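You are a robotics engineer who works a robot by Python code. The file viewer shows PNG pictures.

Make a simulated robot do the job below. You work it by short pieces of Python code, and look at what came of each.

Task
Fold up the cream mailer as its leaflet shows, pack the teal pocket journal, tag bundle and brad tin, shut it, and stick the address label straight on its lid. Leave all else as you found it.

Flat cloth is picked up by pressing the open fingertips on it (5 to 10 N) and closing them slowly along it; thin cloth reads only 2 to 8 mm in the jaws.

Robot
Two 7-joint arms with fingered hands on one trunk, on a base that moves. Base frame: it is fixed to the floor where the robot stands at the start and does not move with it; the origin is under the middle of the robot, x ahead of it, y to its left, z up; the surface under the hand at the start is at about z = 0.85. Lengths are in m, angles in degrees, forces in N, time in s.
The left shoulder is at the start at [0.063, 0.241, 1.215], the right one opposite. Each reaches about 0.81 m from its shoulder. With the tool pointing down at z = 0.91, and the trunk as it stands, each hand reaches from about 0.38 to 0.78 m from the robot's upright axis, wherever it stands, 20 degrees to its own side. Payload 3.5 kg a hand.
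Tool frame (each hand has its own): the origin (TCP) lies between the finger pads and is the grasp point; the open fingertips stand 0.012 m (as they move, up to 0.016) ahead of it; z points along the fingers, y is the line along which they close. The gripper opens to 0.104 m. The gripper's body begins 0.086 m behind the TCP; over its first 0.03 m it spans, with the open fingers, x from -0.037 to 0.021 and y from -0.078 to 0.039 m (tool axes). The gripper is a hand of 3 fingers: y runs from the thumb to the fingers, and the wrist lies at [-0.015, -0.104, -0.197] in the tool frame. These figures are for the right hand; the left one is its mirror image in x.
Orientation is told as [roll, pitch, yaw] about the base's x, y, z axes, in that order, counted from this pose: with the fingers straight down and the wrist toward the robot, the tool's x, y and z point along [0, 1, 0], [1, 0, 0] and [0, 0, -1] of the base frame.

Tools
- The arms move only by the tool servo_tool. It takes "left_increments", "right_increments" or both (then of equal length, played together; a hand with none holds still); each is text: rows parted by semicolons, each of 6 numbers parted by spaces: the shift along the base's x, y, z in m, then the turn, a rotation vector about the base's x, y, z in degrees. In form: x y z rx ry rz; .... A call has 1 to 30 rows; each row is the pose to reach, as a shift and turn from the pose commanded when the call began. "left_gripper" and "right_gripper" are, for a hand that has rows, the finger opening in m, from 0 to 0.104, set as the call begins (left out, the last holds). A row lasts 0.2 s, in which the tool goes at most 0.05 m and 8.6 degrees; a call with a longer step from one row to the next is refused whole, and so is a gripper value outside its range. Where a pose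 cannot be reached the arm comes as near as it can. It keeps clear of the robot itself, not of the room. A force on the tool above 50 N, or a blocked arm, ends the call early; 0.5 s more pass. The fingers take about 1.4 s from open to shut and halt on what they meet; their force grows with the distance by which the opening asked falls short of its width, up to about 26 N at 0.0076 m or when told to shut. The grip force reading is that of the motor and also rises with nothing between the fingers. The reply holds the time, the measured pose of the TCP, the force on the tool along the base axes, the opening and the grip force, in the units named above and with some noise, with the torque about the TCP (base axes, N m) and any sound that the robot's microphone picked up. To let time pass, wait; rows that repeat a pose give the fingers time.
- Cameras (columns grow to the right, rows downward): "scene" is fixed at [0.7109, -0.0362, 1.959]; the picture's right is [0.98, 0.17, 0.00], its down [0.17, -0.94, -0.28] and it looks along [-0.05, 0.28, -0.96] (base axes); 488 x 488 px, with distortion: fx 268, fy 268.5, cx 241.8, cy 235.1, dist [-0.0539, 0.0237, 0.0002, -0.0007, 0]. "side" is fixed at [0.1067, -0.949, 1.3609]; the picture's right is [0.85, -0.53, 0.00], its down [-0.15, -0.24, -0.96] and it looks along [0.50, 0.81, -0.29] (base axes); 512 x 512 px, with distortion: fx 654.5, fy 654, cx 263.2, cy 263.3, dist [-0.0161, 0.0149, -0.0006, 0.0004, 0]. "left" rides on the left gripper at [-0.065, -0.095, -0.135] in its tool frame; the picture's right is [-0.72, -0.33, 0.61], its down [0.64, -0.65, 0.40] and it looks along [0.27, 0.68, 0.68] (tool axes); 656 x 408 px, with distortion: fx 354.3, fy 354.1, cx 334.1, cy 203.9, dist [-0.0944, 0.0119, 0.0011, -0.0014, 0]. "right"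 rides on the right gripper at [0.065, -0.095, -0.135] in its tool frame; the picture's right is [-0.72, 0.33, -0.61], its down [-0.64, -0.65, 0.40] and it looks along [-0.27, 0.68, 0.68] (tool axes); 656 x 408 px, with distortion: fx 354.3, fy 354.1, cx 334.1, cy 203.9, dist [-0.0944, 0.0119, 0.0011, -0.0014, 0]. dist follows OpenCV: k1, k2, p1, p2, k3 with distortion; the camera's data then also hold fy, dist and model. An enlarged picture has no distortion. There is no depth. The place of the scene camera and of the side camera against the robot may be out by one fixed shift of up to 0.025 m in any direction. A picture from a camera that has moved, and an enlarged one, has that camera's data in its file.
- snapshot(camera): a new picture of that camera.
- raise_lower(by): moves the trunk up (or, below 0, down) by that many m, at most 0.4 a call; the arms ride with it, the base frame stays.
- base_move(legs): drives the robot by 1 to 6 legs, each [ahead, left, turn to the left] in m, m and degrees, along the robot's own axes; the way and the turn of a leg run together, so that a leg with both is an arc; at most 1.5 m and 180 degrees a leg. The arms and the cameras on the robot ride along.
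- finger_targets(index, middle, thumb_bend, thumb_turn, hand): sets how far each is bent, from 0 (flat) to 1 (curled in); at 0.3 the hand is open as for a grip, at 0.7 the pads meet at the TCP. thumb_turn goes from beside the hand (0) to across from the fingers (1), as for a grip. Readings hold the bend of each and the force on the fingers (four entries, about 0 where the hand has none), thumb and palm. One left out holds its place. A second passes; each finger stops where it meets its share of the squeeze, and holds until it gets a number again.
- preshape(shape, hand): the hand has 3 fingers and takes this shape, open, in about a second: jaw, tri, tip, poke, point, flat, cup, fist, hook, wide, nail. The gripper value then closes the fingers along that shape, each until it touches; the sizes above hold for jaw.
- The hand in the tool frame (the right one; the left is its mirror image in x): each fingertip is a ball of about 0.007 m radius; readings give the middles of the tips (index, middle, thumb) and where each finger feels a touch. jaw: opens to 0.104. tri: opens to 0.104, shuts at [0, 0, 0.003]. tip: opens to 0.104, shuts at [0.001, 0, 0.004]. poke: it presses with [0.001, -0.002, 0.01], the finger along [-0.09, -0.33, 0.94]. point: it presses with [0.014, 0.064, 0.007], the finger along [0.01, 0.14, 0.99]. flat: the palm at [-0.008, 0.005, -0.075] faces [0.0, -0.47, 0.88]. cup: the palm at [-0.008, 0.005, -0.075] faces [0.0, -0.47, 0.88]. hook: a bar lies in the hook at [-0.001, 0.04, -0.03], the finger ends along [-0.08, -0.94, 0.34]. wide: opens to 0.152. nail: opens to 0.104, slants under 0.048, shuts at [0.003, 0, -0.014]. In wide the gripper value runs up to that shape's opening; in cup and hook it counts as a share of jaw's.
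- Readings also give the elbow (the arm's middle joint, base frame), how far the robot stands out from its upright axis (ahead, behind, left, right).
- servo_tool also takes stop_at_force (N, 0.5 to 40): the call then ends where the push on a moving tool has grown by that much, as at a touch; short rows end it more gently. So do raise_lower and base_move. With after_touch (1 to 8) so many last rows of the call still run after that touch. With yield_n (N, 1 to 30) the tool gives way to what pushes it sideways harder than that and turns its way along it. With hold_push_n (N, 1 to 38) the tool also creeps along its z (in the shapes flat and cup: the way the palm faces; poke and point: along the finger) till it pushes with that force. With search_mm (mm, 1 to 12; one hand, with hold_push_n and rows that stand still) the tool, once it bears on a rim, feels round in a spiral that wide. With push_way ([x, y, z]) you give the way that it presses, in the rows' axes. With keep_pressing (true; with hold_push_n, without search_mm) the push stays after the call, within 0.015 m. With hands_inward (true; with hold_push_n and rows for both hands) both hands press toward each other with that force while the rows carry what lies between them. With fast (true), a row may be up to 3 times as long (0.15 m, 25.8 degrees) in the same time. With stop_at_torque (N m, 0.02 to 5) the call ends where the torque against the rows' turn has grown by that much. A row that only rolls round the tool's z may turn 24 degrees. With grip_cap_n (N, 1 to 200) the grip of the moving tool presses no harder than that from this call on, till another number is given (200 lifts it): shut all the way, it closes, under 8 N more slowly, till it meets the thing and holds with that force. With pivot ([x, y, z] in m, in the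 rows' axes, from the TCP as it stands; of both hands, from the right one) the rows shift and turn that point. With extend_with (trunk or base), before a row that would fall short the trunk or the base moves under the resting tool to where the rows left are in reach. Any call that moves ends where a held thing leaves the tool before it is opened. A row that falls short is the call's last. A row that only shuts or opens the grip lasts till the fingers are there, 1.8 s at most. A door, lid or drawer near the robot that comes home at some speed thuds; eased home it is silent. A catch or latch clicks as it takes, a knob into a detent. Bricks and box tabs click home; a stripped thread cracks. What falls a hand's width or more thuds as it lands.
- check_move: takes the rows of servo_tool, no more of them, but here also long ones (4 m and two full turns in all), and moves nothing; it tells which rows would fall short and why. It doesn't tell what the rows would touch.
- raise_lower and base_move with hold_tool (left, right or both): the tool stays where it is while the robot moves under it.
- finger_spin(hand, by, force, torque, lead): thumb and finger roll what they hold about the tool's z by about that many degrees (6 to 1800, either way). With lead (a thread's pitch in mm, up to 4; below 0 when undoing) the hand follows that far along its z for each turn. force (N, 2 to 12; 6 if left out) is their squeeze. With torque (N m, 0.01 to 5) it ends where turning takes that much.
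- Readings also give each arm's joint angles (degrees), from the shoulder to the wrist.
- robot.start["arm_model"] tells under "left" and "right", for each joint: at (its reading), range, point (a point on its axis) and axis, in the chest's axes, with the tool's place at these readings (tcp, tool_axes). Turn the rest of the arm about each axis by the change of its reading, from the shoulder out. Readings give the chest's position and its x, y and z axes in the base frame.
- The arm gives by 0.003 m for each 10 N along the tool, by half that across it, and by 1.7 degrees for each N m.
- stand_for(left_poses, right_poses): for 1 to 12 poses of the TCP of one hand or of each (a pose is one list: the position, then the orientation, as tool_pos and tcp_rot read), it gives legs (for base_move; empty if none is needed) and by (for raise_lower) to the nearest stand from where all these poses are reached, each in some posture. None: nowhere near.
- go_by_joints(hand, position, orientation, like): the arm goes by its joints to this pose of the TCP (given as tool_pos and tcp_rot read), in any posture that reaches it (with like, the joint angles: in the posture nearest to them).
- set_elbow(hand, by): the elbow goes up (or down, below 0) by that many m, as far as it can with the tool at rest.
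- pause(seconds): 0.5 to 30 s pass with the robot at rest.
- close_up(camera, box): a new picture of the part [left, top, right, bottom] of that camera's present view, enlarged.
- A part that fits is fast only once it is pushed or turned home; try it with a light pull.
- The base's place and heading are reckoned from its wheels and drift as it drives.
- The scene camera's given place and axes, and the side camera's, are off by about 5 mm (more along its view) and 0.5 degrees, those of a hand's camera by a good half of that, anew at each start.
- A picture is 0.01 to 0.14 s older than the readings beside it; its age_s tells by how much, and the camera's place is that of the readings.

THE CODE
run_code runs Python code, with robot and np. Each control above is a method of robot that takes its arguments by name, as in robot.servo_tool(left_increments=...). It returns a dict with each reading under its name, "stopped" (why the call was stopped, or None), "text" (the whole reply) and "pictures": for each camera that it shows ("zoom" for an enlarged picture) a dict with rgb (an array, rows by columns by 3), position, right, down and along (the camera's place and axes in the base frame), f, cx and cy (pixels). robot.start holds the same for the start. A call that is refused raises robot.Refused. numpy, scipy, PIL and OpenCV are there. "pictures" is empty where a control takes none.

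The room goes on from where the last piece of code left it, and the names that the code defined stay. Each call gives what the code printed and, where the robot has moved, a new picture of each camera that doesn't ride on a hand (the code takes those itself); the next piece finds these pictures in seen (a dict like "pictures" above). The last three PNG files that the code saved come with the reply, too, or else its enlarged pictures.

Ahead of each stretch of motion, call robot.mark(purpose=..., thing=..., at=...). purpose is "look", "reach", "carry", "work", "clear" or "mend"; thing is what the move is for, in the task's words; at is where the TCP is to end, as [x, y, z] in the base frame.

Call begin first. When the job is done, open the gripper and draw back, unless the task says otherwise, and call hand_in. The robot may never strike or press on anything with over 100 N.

Request:
begin()

```text
The code runs in /workdir/runs/start0.
t: 0.0
left_tool_pos: [0.3291, 0.4616, 1.0782]
left_tcp_rot: [-0.1, 0.0, -0.1]
left_wrist_force: [-0.4, -0.7, 0.8]
left_ft_torque: [0.0, 0.01, 0.01]
left_width: 0.1035
left_grasp_force: 0.1
left_shape: jaw
left_bend: [0.3, 0.3, 0.3, 0.97]
left_finger forces: [0.0, 0.0, 0.1, 0.0, 0.0, 0.1]
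left_fingertips: [[-0.0056, 0.0569, 0.0032], [0.0114, 0.0591, 0.0034], [-0.0002, -0.0585, 0.0017]]
left_joint angles: [-13.3, 57.9, 59.4, 131.1, 76.0, -99.5, 12.4]
left_elbow: [0.026, 0.5105, 1.0775]
right_tool_pos: [0.5295, 0.0181, 1.0788]
right_tcp_rot: [0.0, 0.0, 0.0]
right_wrist_force: [0.1, 0.6, -0.7]
right_ft_torque: [-0.01, 0.01, 0.01]
right_width: 0.1038
right_grasp_force: 0.0
right_shape: jaw
right_bend: [0.3, 0.3, 0.3, 0.97]
right_finger forces: [0.0, 0.1, 0.0, 0.0, 0.0, 0.0]
right_fingertips: [[0.0068, 0.0577, 0.003], [-0.0108, 0.059, 0.0042], [-0.0001, -0.0587, 0.0022]]
right_joint angles: [98.0, 10.1, -79.8, 92.8, 54.9, -94.1, 78.2]
right_elbow: [0.3659, -0.2655, 1.2256]
trunk travel left (down, up): [-0.311, 0.443]
robot x, y, heading: [-0.0019, 0.0011, -0.1]
stands out: [0.607, 0.24, 0.574, 0.324]
chest position: [0.0435, 0.0006, 1.2176]
chest axes: [[0.9929, 0.0, -0.1186], [0.0, 1.0, 0.0], [0.1186, 0.0, 0.9929]]
at 0 s; pictures: scene, side
```

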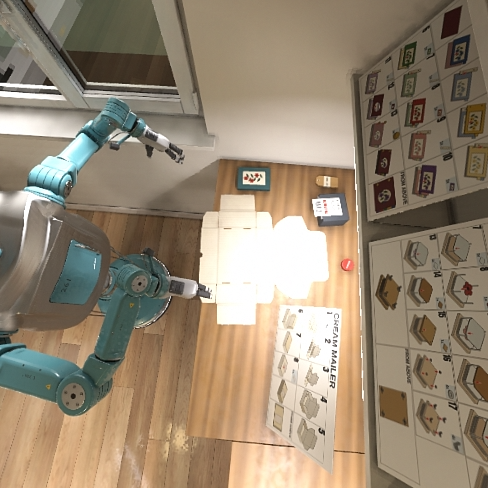

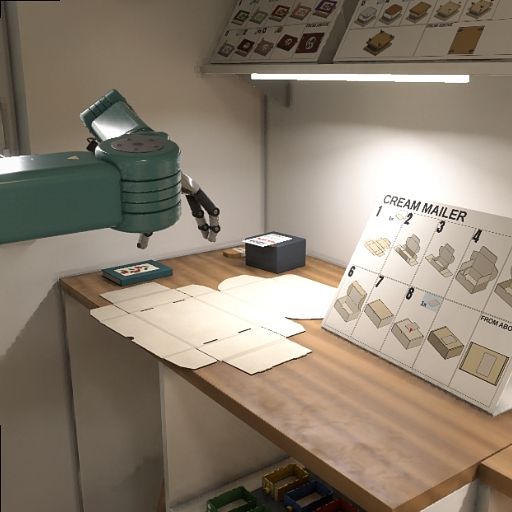

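```python
from PIL import Image
import cv2, os
print(robot.start.keys())
def save(p,name):
    Image.fromarray(np.asarray(p['rgb']).astype(np.uint8)).save(name)
r=robot.close_up(camera='scene',box=[255,295,355,480]); save(r['pictures']['zoom'],'a.png')
print({k:(v if k!='rgb' else v.shape) for k,v in r['pictures']['zoom'].items()})
r=robot.close_up(camera='side',box=[320,190,512,420]); save(r['pictures']['zoom'],'b.png')
r=robot.close_up(camera='scene',box=[185,150,365,330]); save(r['pictures']['zoom'],'c.png')
```

```text
dict_keys(['stopped', 'text', 't', 'left_tool_pos', 'left_tcp_rot', 'left_wrist_force', 'left_ft_torque', 'left_width', 'left_grasp_force', 'left_shape', 'left_bend', 'left_finger forces', 'left_fingertips', 'left_joint angles', 'left_elbow', 'right_tool_pos', 'right_tcp_rot', 'right_wrist_force', 'right_ft_torque', 'right_width', 'right_grasp_force', 'right_shape', 'right_bend', 'right_finger forces', 'right_fingertips', 'right_joint angles', 'right_elbow', 'trunk travel left (down, up)', 'robot x, y, heading', 'stands out', 'chest position', 'chest axes', 'pictures', 'arm_model'])
{'position': array([ 0.7109, -0.0362,  1.959 ]), 'right': array([0.9848, 0.1736, 0.    ]), 'down': array([ 0.1664, -0.944 , -0.2849]), 'along': array([-0.0495,  0.2806, -0.9586]), 'f': 680.5, 'cx': 78.5, 'cy': -152.4, 'age_s': 0.083, 'rgb': (488, 488, 3)}
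at 0 s; pictures: a.png, b.png, c.png
```

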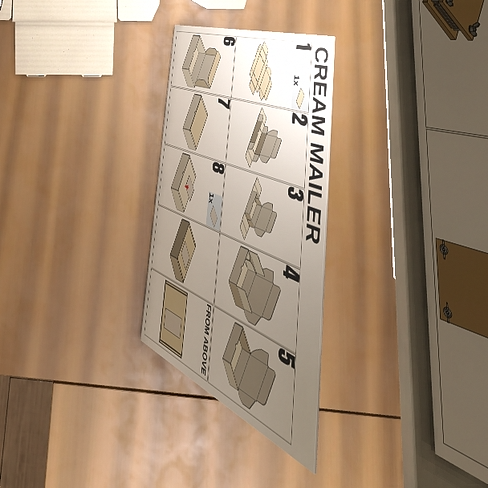

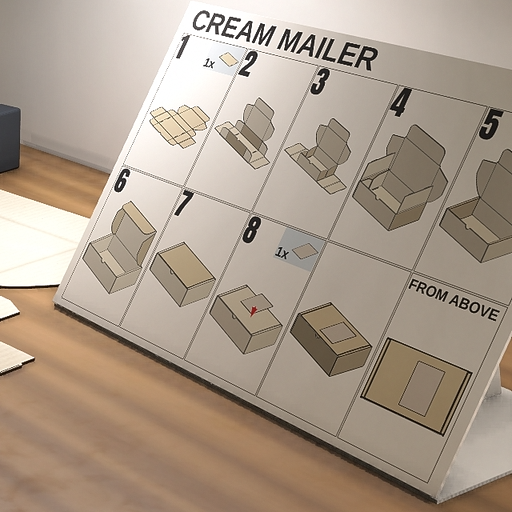

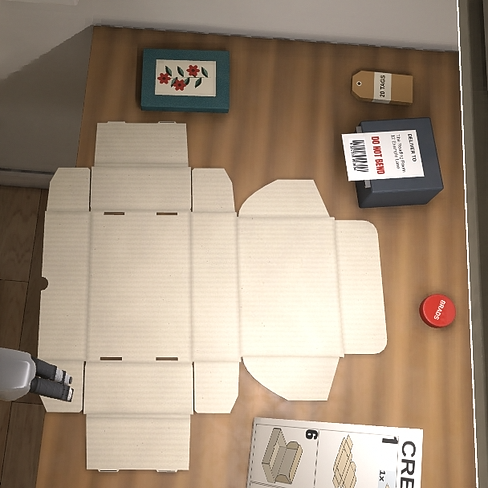

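```python
def zoom(cam,box,name=None,scale=2):
    r=robot.close_up(camera=cam,box=box); p=r['pictures']['zoom']
    if name:
        im=Image.fromarray(np.asarray(p['rgb']).astype(np.uint8))
        if scale!=1: im=im.resize((im.width*scale,im.height*scale),Image.LANCZOS)
        im.save(name)
    return p
zoom('side',[355,205,440,290],'a.png');zoom('side',[415,215,512,312],'b.png');zoom('side',[325,265,415,355],'c.png')
```

```text
at 0 s; pictures: a.png, b.png, c.png
```

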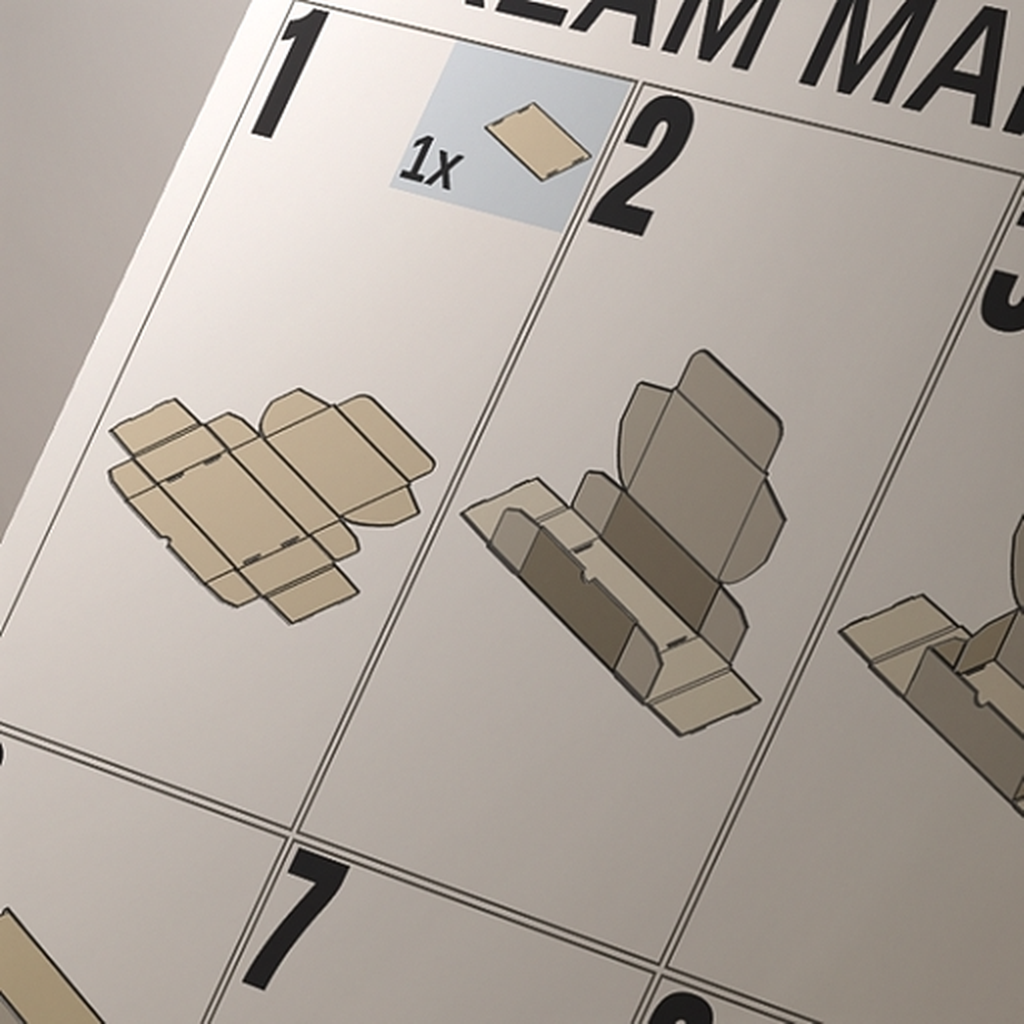

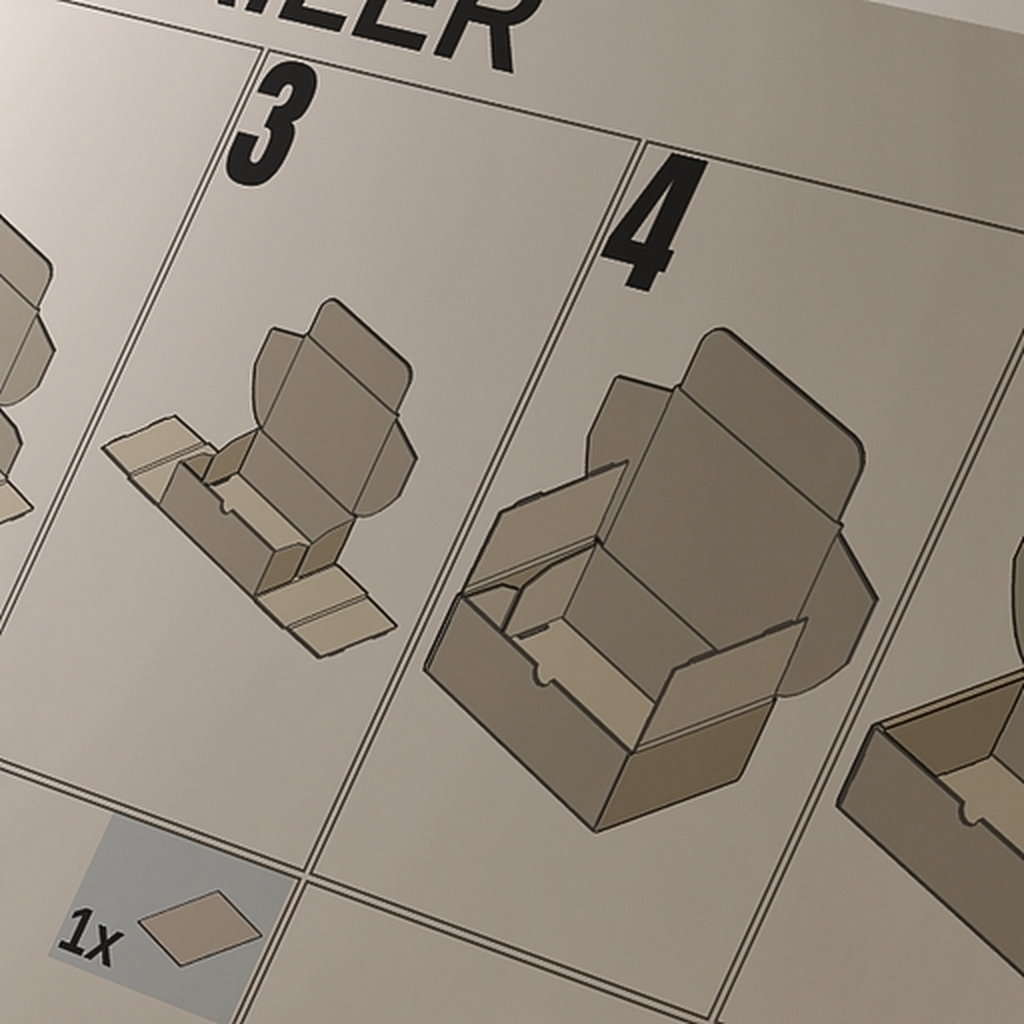

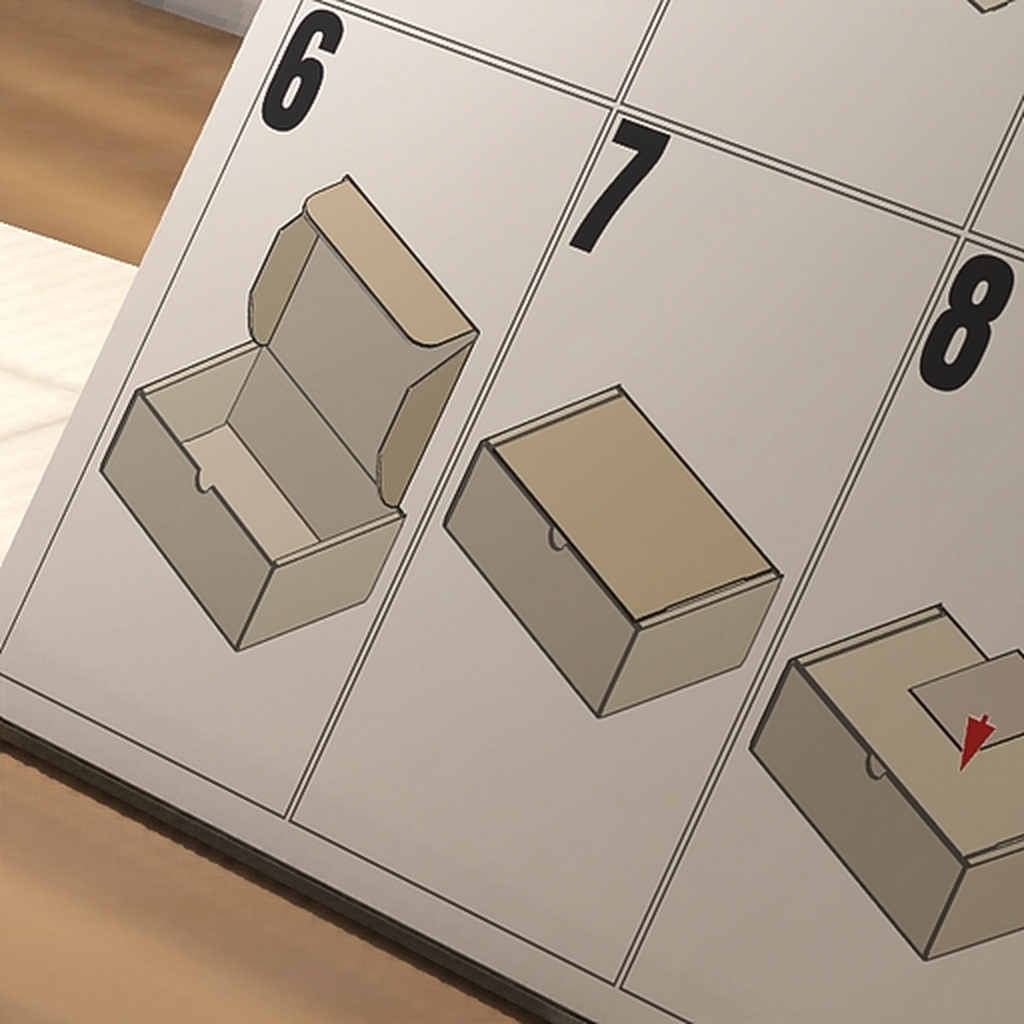

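```python
zoom('side',[385,295,512,422],'a.png');zoom('side',[215,205,315,305],'b.png');zoom('scene',[290,360,345,470],'c.png')
```

```text
at 0 s; pictures: a.png, b.png, c.png
```

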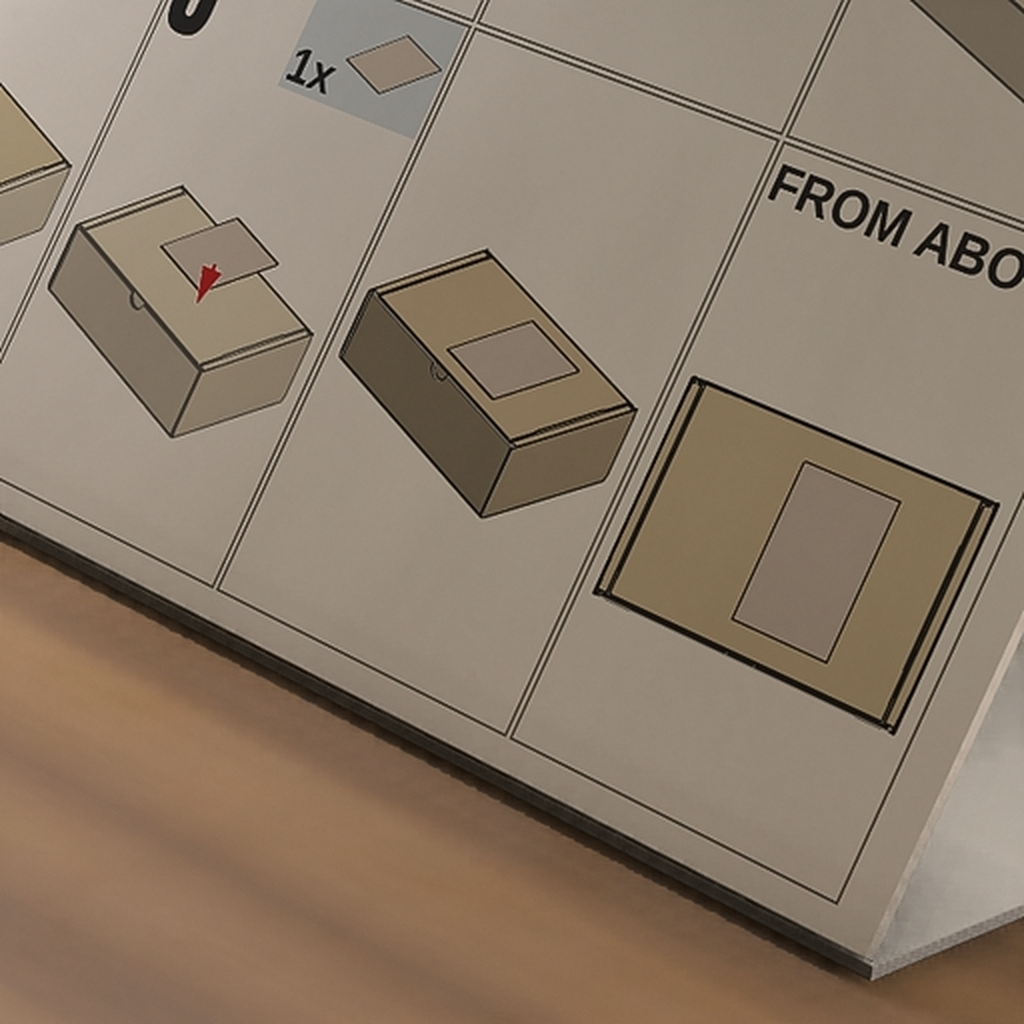

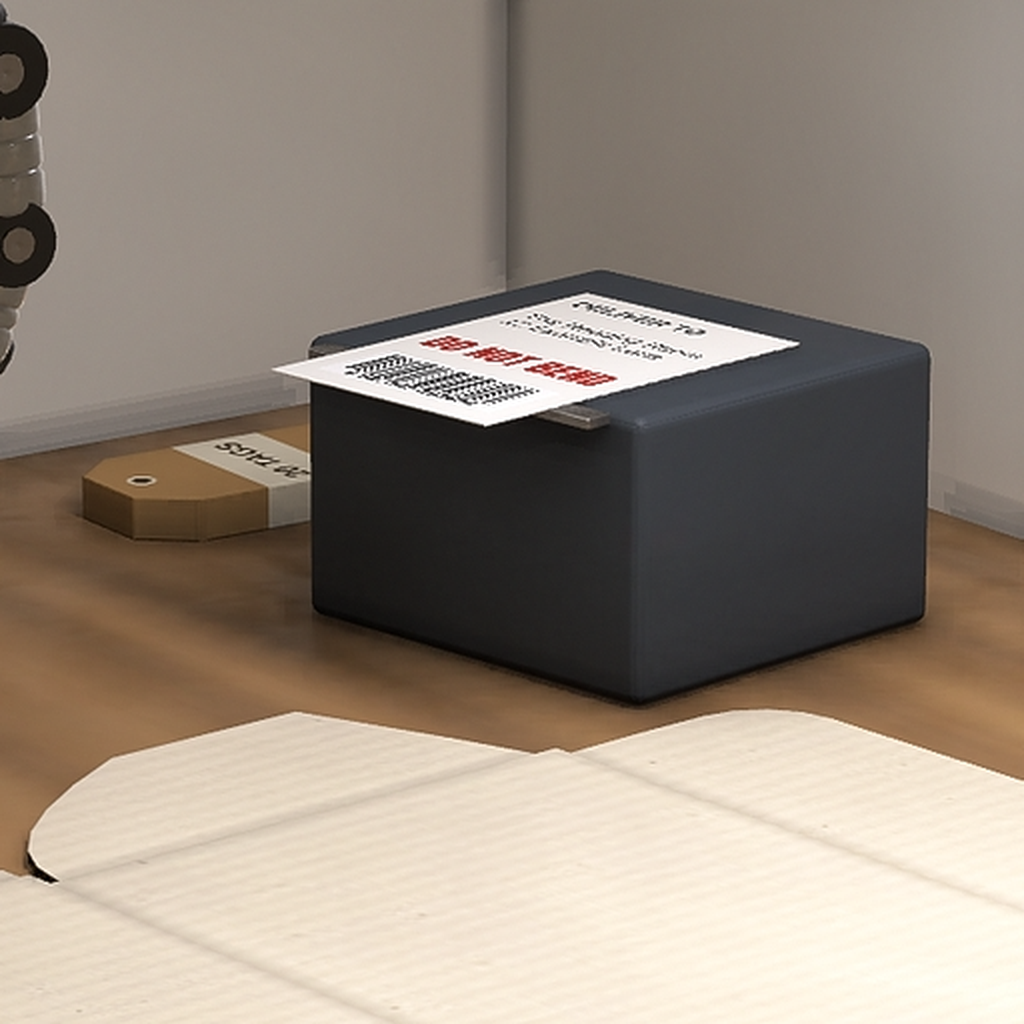

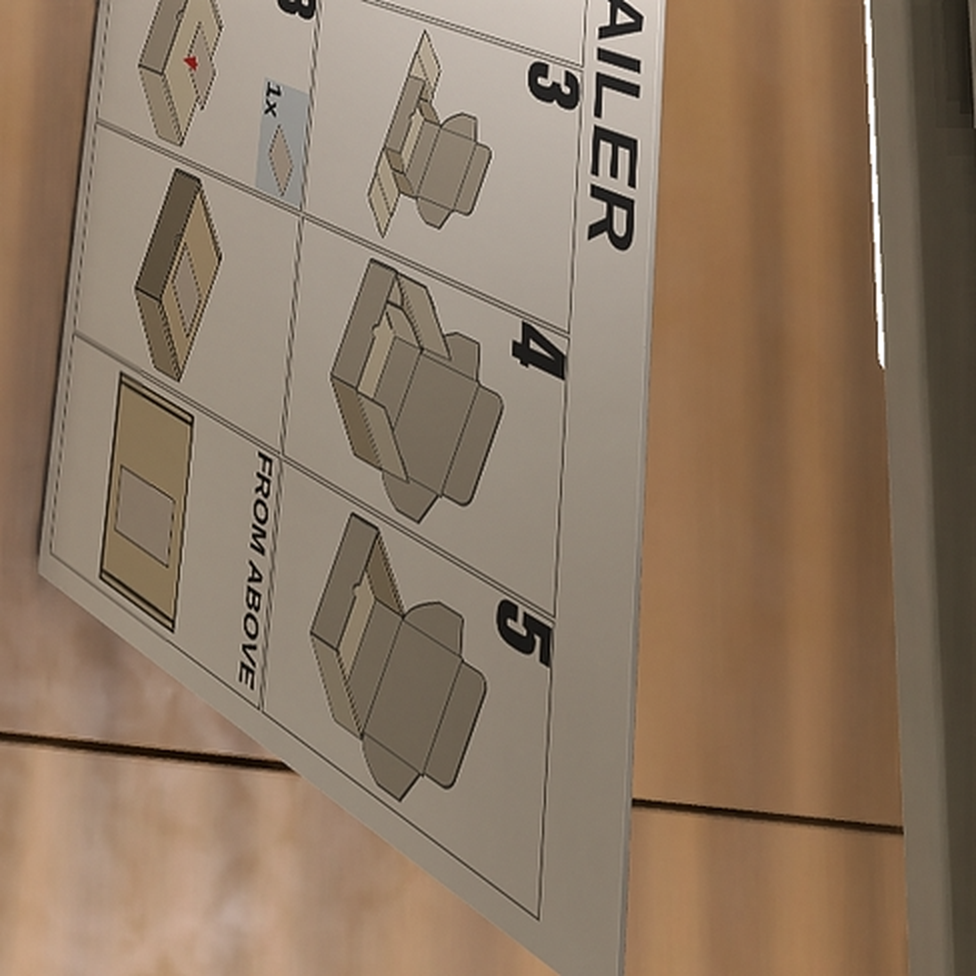

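```python
zoom('side',[80,200,330,450],'a.png')
for c,n in (('left','b.png'),('right','c.png')):
    r=robot.snapshot(camera=c); p=r['pictures'][c]; save(p,n); print({k:(v if k!='rgb' else v.shape) for k,v in p.items()})
import json
print(robot.start['arm_model'])
print({k:(v if k!='rgb' else v.shape) for k,v in robot.start['pictures']['scene'].items()})
```

```text
{'position': array([0.2338, 0.3968, 1.2127]), 'right': array([-0.3251, -0.7196, -0.6136]), 'down': array([-0.6524,  0.6404, -0.4054]), 'along': array([ 0.6846,  0.2685, -0.6776]), 'f': 354.3, 'cx': 334.1, 'cy': 203.9, 'fy': 354.1, 'dist': array([-0.0944,  0.0119,  0.0011, -0.0014,  0.    ]), 'model': 'radial', 'age_s': 0.022, 'rgb': (408, 656, 3)}
{'position': array([0.4359, 0.0816, 1.2146]), 'right': array([ 0.3261, -0.7199,  0.6127]), 'down': array([-0.6536, -0.6399, -0.4041]), 'along': array([ 0.683 , -0.2686, -0.6793]), 'f': 354.3, 'cx': 334.1, 'cy': 203.9, 'fy': 354.1, 'dist': array([-0.0944,  0.0119,  0.0011, -0.0014,  0.    ]), 'model': 'radial', 'age_s': 0.031, 'rgb': (408, 656, 3)}
{'left': {'at': [-13.3, 57.88, 59.36, 131.06, 76.04, -99.51, 12.36], 'range': [[-66.0, 170.0], [-23.0, 147.0], [-147.0, 147.0], [2.0, 144.0], [-164.0, 164.0], [-115.0, 115.0], [-172.0, 172.0]], 'point': [[0.02, 0.1735, 0.0], [0.02, 0.2405, 0.0], [0.0089, 0.3172, -0.0468], [0.0022, 0.5091, -0.1391], [0.0638, 0.5173, -0.069], [0.1737, 0.4773, 0.0798], [0.2118, 0.4772, 0.0401]], 'axis': [[0.0, -1.0, 0.0], [0.9732, 0.0, -0.23], [0.1223, -0.8469, 0.5175], [0.7381, -0.271, -0.6179], [-0.5807, 0.2113, -0.7863], [-0.1554, -0.9767, -0.1477], [-0.6922, 0.001, 0.7217]], 'slides': [False, False, False, False, False, False, False], 'tcp': [0.3008, 0.462, -0.1037], 'tool_axes': [[0.001, 1.0, -0.0004], [0.9929, -0.0009, 0.1185], [0.1185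, -0.0006, -0.9929]]}, 'right': {'at': [97.98, 10.08, -79.83, 92.8, 54.92, -94.07, 78.22], 'range': [[-66.0, 170.0], [-23.0, 147.0], [-147.0, 147.0], [2.0, 144.0], [-164.0, 164.0], [-115.0, 115.0], [-172.0, 172.0]], 'point': [[0.02, -0.1735, 0.0], [0.02, -0.2405, 0.0], [0.1082, -0.2564, 0.0124], [0.3183, -0.2655, 0.0469], [0.3552, -0.1821, 0.0682], [0.3738, 0.0027, 0.1046], [0.4119, 0.0027, 0.0649]], 'axis': [[0.0, -1.0, 0.0], [0.1389, 0.0, -0.9903], [0.975, -0.175, 0.1367], [-0.1673, -0.1738, 0.9705], [0.0982, 0.9765, 0.1918], [0.7067, -0.2042, 0.6774], [0.6919, -0.0005, -0.7219]], 'slides': [False, False, False, False, False, False, False], 'tcp': [0.5008, 0.0177, -0.079], 'tool_axes': [[0.0003, 1.0, -0.0004], [0.993, -0.0003, 0.1181], [0.1181, -0.0004, -0.993]]}}
{'position': array([ 0.7109, -0.0362,  1.959 ]), 'right': array([0.9848, 0.1736, 0.    ]), 'down': array([ 0.1664, -0.944 , -0.2849]), 'along': array([-0.0495,  0.2806, -0.9586]), 'f': 268.0, 'cx': 241.8, 'cy': 235.1, 'fy': 268.5, 'dist': array([-0.0539,  0.0237,  0.0002, -0.0007,  0.    ]), 'model': 'radial', 'age_s': 0.083, 'rgb': (488, 488, 3)}
at 0 s; pictures: a.png, b.png, c.png
```

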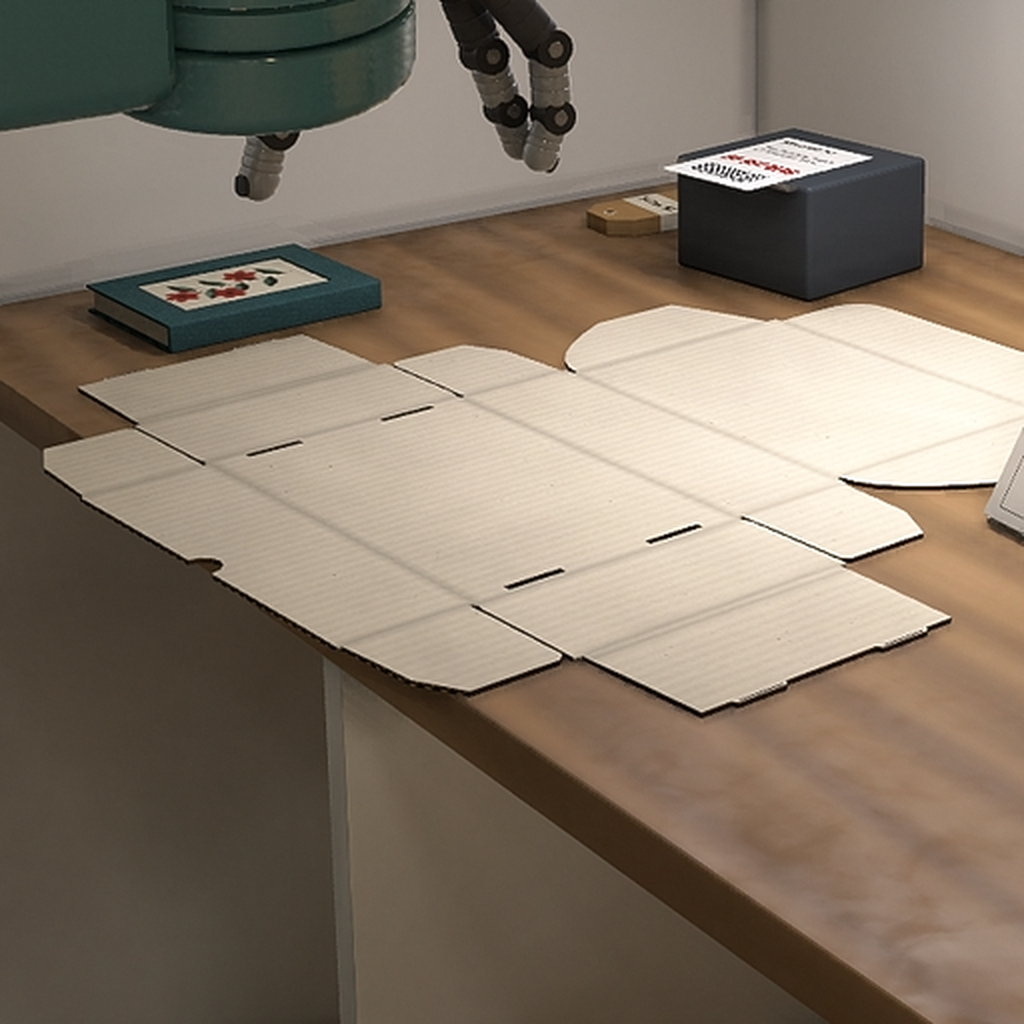

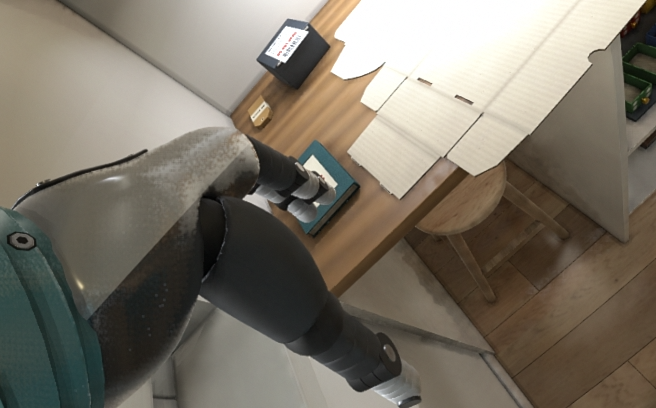

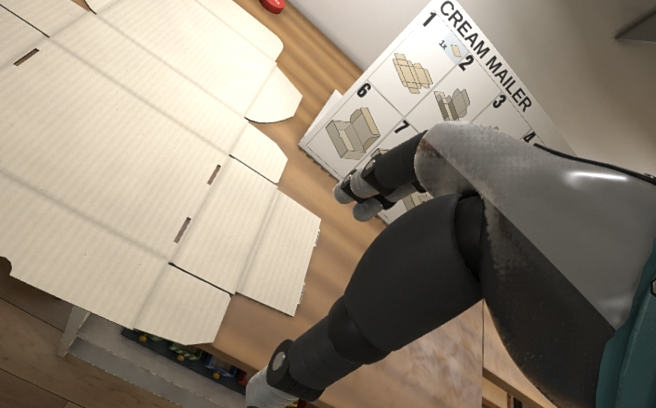

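```python
def ray(p,u,v):
    x=(u-p['cx'])/p['f']; y=(v-p['cy'])/p.get('fy',p['f'])
    if 'dist' in p and p['dist'] is not None:
        K=np.array([[p['f'],0,p['cx']],[0,p['fy'],p['cy']],[0,0,1]])
        x,y=cv2.undistortPoints(np.array([[[u,v]]],float),K,np.array(p['dist'],float))[0,0]
    d=x*np.array(p['right'])+y*np.array(p['down'])+np.array(p['along'])
    return np.array(p['position'],float),d/np.linalg.norm(d)
def onz(p,u,v,z):
    o,d=ray(p,u,v); return o+d*(z-o[2])/d[2]
def proj(p,P):
    P=np.atleast_2d(np.array(P,float))-np.array(p['position'])
    c=np.stack([P@p['right'],P@p['down'],P@p['along']],1)
    x=c[:,0]/c[:,2];y=c[:,1]/c[:,2]
    if 'dist' in p and p['dist'] is not None:
        k1,k2,p1,p2,k3=p['dist'];r2=x*x+y*y;f=1+k1*r2+k2*r2*r2+k3*r2**3
        x,y=x*f+2*p1*x*y+p2*(r2+2*x*x),y*f+p1*(r2+2*y*y)+2*p2*x*y
    return np.stack([p['f']*x+p['cx'],p.get('fy',p['f'])*y+p['cy']],1)
def tri(obs):
    A=np.zeros((3,3));b=np.zeros(3);R=[]
    for p,u,v in obs:
        o,d=ray(p,u,v);M=np.eye(3)-np.outer(d,d);A+=M;b+=M@o;R.append((o,M))
    X=np.linalg.solve(A,b)
    return X,[np.linalg.norm(M@(X-o)) for o,M in R]
np.set_printoptions(precision=4,suppress=True,linewidth=160)
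zS=zoom('scene',[195,190,335,330],'a.png')
zL=zoom('left',[320,0,656,210],'b.png')
zR=zoom('right',[0,0,350,360],'c.png')
print(zL['rgb'].shape,zR['rgb'].shape)
```

```text
(412, 656, 3) (412, 656, 3)
at 0 s; pictures: a.png, b.png, c.png
```

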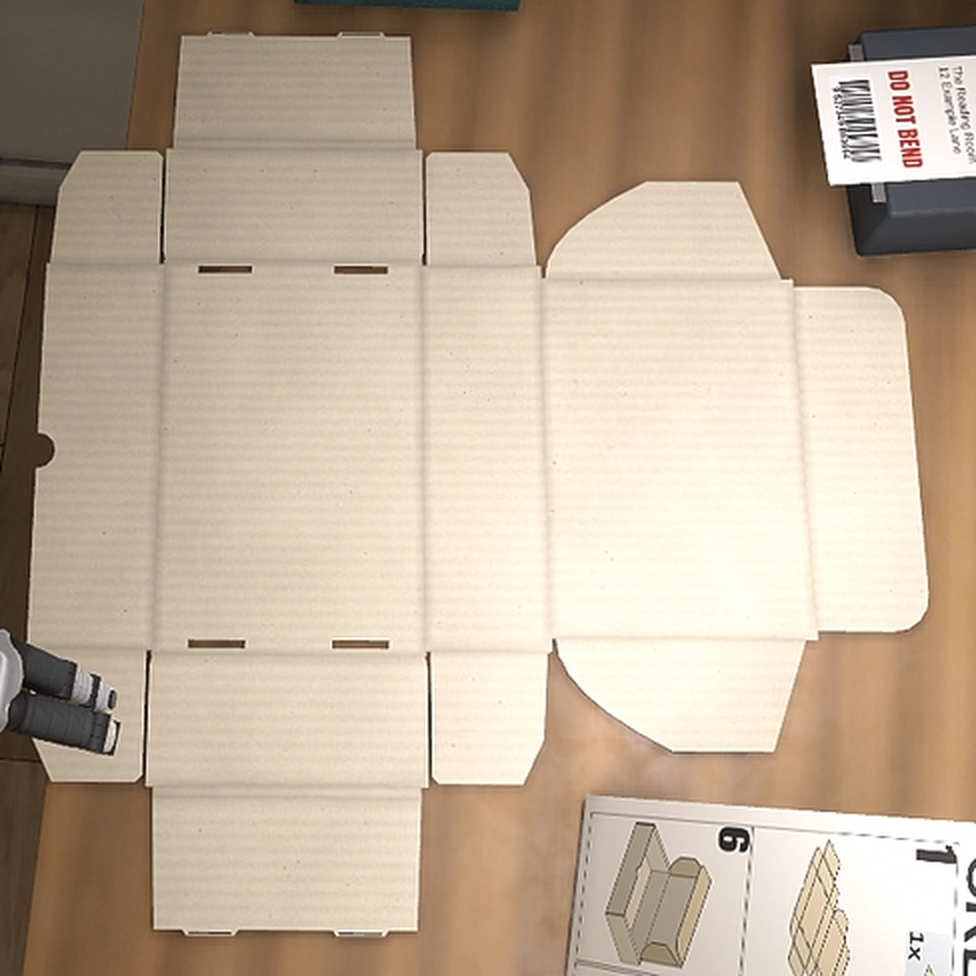

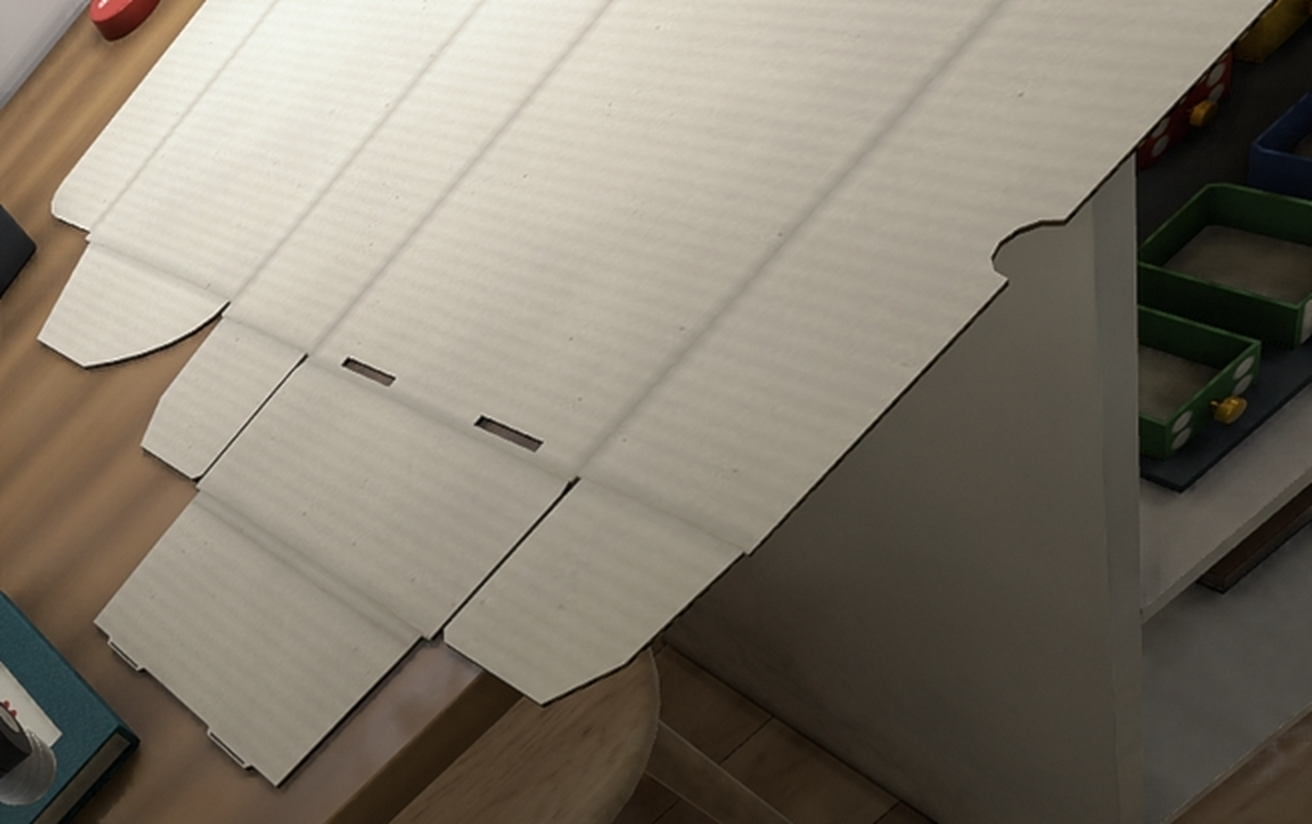

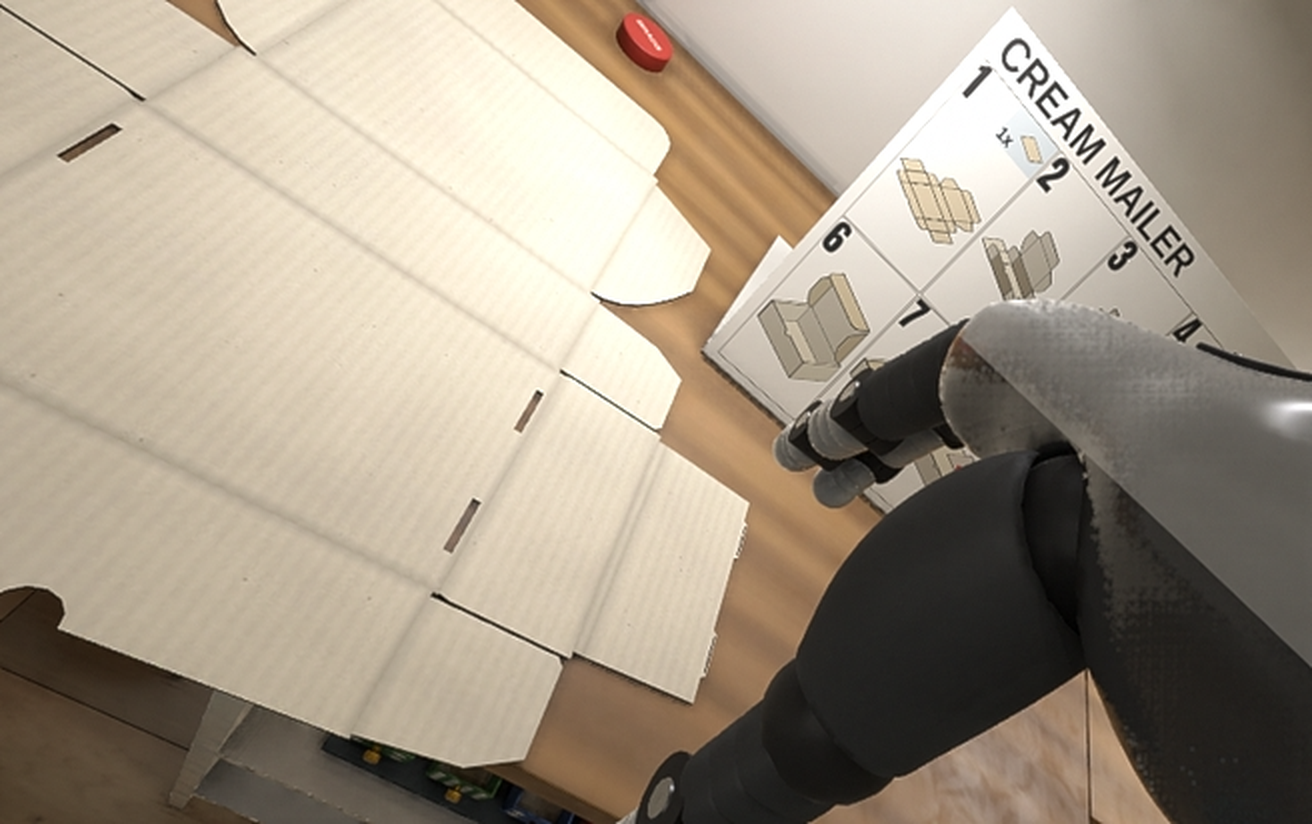

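```python
zD=zoom('side',[80,200,330,450])
h=lambda u,v:((u+.5)/2-.5,(v+.5)/2-.5)
pts={'P1':dict(S=(163,263),L=(578,478),D=(205,463)),
'P2':dict(S=(425,264),L=(307,355),R=(144,99),D=(462,396)),
'P3':dict(S=(428,653),R=(561,371),D=(742,517)),
'P4':dict(S=(149,651),R=(433,595),D=(473,605)),
'Li_f':dict(S=(180,37),L=(277,785),D=(79,386)),
'Li_b':dict(S=(411,37),L=(95,622),D=(303,335)),
'Ri_f':dict(S=(153,929),R=(694,701),D=(701,712)),
'Ri_b':dict(S=(417,929),R=(748,503),D=(950,620)),
'n2':dict(S=(35,466),L=(1066,221),R=(60,628),D=(214,577)),
'lw':dict(S=(545,279),L=(229,303),R=(255,53)),
'rw':dict(S=(554,640),R=(592,294),D=(841,479)),
}
C=dict(S=zS,L=zL,R=zR,D=zD)
for k,o in pts.items():
    print(k, {c:onz(C[c],*h(*uv),0.853)[:2].round(4).tolist() for c,uv in o.items()})
    if 'L' in o and 'R' in o: print('   LR',tri([(C[c],*h(*o[c])) for c in 'LR']))
    print('   all',tri([(C[c],*h(*o[c])) for c in o]))
```

```text
P1 {'S': [0.5473, 0.303], 'L': [0.5423, 0.3054], 'D': [0.5558, 0.3229]}
   all (array([0.5466, 0.3042, 0.8559]), [np.float64(0.002215570245425707), np.float64(0.005299973621745155), np.float64(0.005130968715763144)])
P2 {'S': [0.7099, 0.331], 'L': [0.7005, 0.3329], 'R': [0.6997, 0.3305], 'D': [0.7169, 0.3465]}
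   LR (array([0.7018, 0.3324, 0.8512]), [np.float64(0.000719133405581781), np.float64(0.0007191334055817262)])
   all (array([0.7069, 0.3324, 0.8523]), [np.float64(0.0031951576733987874), np.float64(0.00335442236273669), np.float64(0.0054723019098716335), np.float64(0.007005975214564295)])
P3 {'S': [0.75, 0.092], 'R': [0.7398, 0.0974], 'D': [0.7571, 0.1101]}
   all (array([0.7467, 0.0951, 0.8552]), [np.float64(0.004714240627877443), np.float64(0.00708057687256628), np.float64(0.00498669662265706)])
P4 {'S': [0.587, 0.0645], 'R': [0.5805, 0.0691], 'D': [0.5955, 0.0844]}
   all (array([0.5847, 0.0667, 0.8587]), [np.float64(0.004074304209256462), np.float64(0.00652330075231322), np.float64(0.0038800515617534266)])
Li_f {'S': [0.5274, 0.4573], 'L': [0.5233, 0.4545], 'D': [0.5385, 0.4769]}
   all (array([0.5277, 0.455 , 0.8571]), [np.float64(0.0006496579278109553), np.float64(0.006010441070278146), np.float64(0.005570996241384834)])
Li_b {'S': [0.6761, 0.4835], 'L': [0.6652, 0.4798], 'D': [0.6832, 0.496]}
   all (array([0.6751, 0.4824, 0.853 ]), [np.float64(0.0014600376543879685), np.float64(0.006524048754807623), np.float64(0.0054575474410863975)])
Ri_f {'S': [0.6206, -0.0884], 'R': [0.6163, -0.0794], 'D': [0.6289, -0.0654]}
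   all (array([ 0.6186, -0.0826,  0.8586]), [np.float64(0.0060470974599431725), np.float64(0.006374827884803046), np.float64(0.003853895060362291)])
Ri_b {'S': [0.7684, -0.0624], 'R': [0.758, -0.0533], 'D': [0.773, -0.045]}
   all (array([ 0.7649, -0.0574,  0.8545]), [np.float64(0.006001805720054147), np.float64(0.00677201577673059), np.float64(0.004828531000580483)])
n2 {'S': [0.4962, 0.1618], 'L': [0.4954, 0.1675], 'R': [0.4929, 0.1624], 'D': [0.5055, 0.178]}
   LR (array([0.4955, 0.1646, 0.8498]), [np.float64(0.002365118068881394), np.float64(0.0023651180688815205)])
   all (array([0.4964, 0.1637, 0.8552]), [np.float64(0.0023099238073011038), np.float64(0.004449128218454489), np.float64(0.004110608901373403), np.float64(0.005825039656161819)])
lw {'S': [0.7857, 0.3343], 'L': [0.7733, 0.3381], 'R': [0.7729, 0.3357]}
   LR (array([0.7755, 0.3376, 0.8509]), [np.float64(0.0005350277292932432), np.float64(0.0005350277292935016)])
   all (array([0.7837, 0.3385, 0.845 ]), [np.float64(0.002928098922776257), np.float64(0.0018877180966854609), np.float64(0.004276734524342616)])
rw {'S': [0.8225, 0.1125], 'R': [0.8097, 0.1173], 'D': [0.828, 0.1273]}
   all (array([0.8194, 0.1157, 0.853 ]), [np.float64(0.0044743816834995976), np.float64(0.00701746354971152), np.float64(0.005256286485700055)])
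at 0 s; pictures: 017_zoom.png
```

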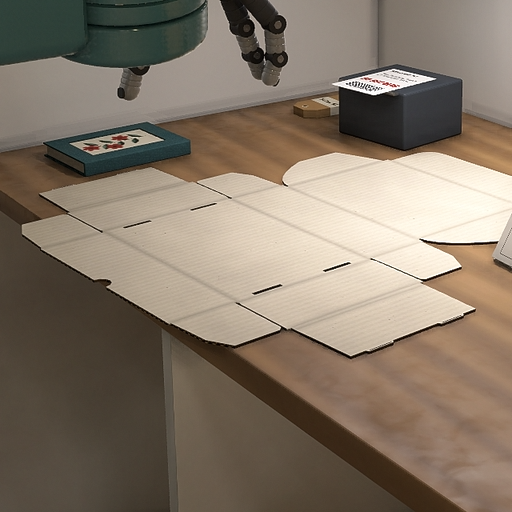

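```python
zF=zoom('side',[125,160,235,270],'a.png')
zoom('side',[225,330,315,390],'b.png')
zoom('right',[300,130,460,240],'c.png',scale=1)
```

```text
at 0 s; pictures: a.png, b.png, c.png
```

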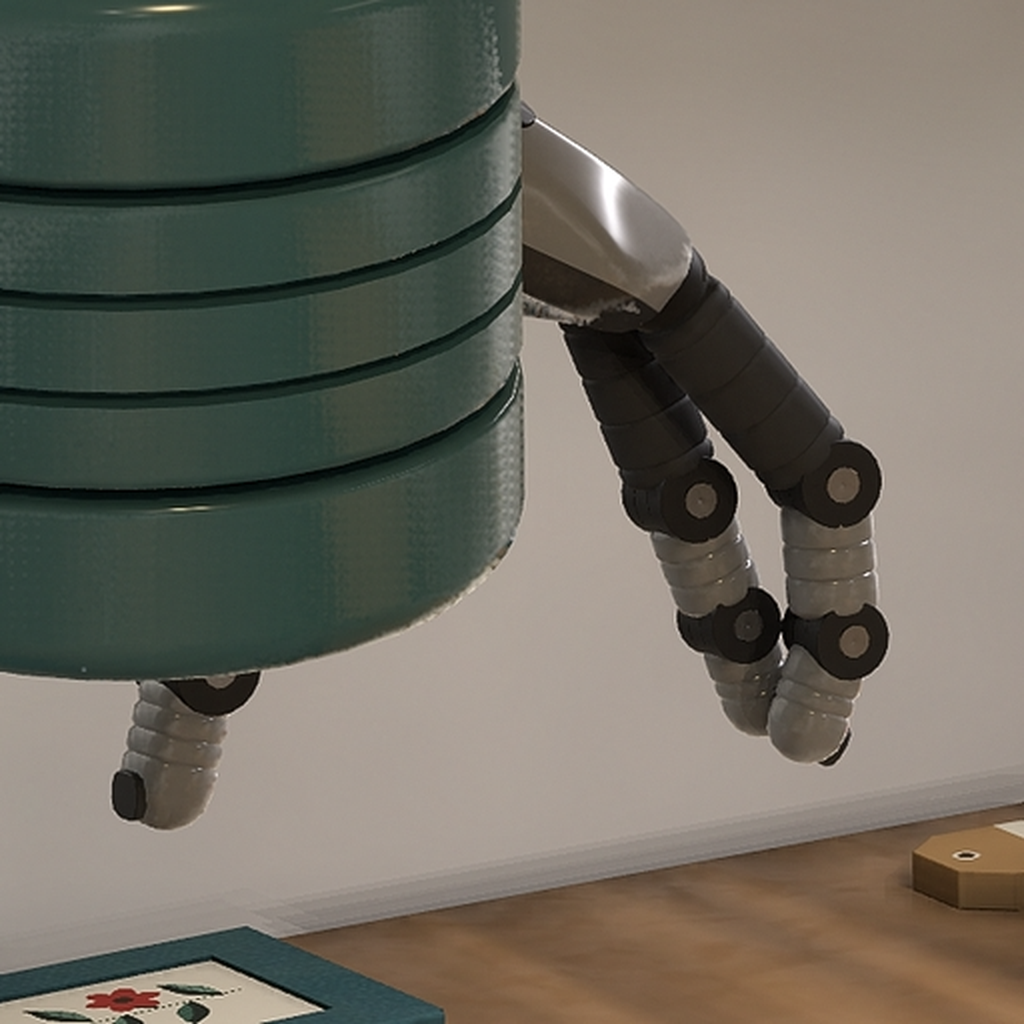

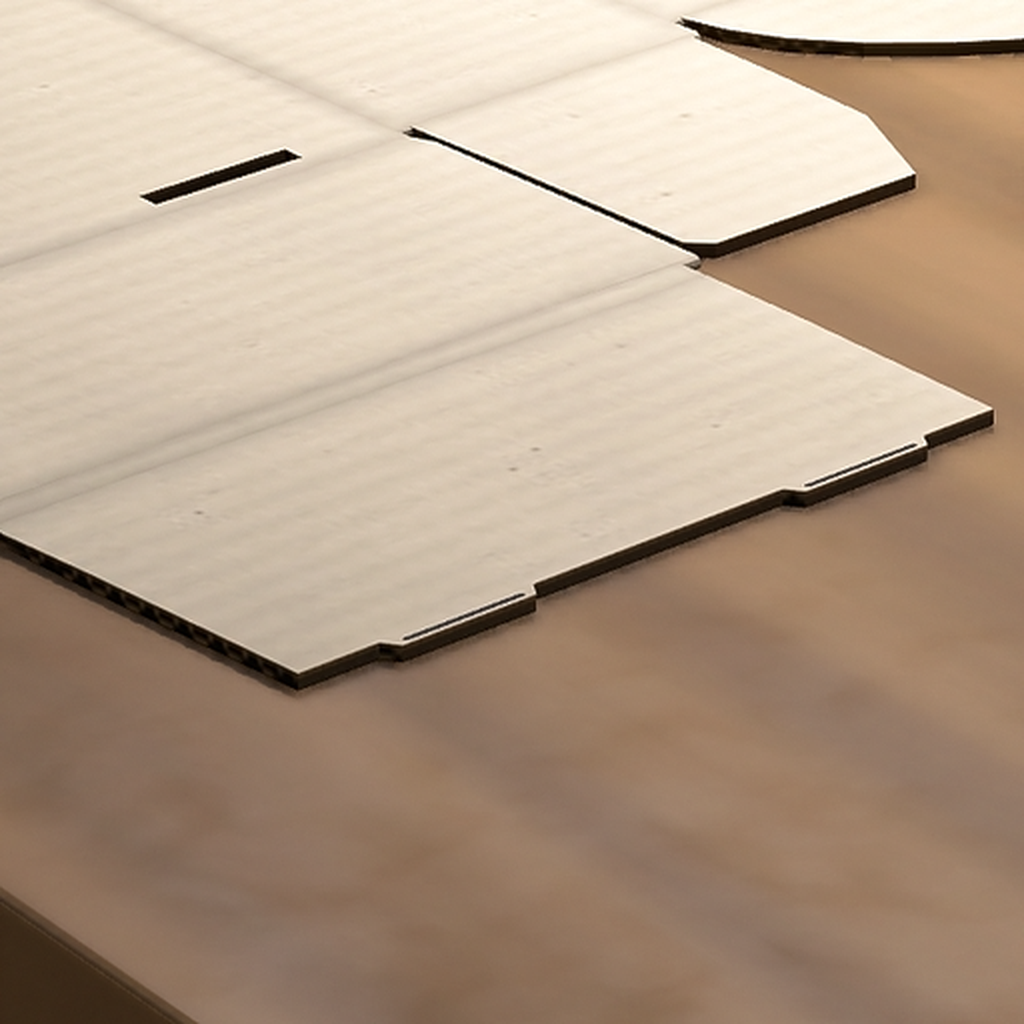

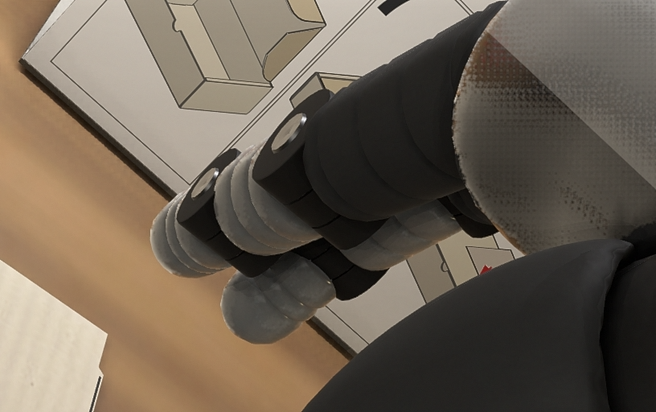

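```python
from scipy.spatial.transform import Rotation as Rot
from scipy.optimize import least_squares
R0=np.array([[0,1,0],[1,0,0],[0,0,-1.]])
def rpy2R(rpy): return Rot.from_euler('xyz',rpy,degrees=True).as_matrix()@R0
def R2rpy(R): return Rot.from_matrix(R@R0.T).as_euler('xyz',degrees=True)
st=robot.start
zS2=zoom('scene',[165,255,235,325],'a.png')
zS3=zoom('scene',[135,120,205,190],'b.png')
tipsR=np.array(st['right_tool_pos'])+np.array(st['right_fingertips'])@rpy2R(st['right_tcp_rot']).T
tipsL=np.array(st['left_tool_pos'])+np.array(st['left_fingertips'])@rpy2R(st['left_tcp_rot']).T
print(proj(zF,tipsR)*2+.5); print(proj(zS2,tipsR)*2+.5); print(proj(zS3,tipsL)*2+.5)
print(proj(zR,tipsR)*2+.5)
```

```text
[[719.4962 755.7791]
 [769.7738 782.2458]
 [134.0819 850.2835]]
[[597.12   462.906 ]
 [587.4289 539.577 ]
 [107.6861 404.8508]]
[[623.2326 618.9766]
 [646.0535 567.0546]
 [219.7617 534.3025]]
[[793.0099 449.4391]
 [833.1042 485.8867]
 [629.1942 865.5166]]
at 0 s; pictures: a.png, b.png
```

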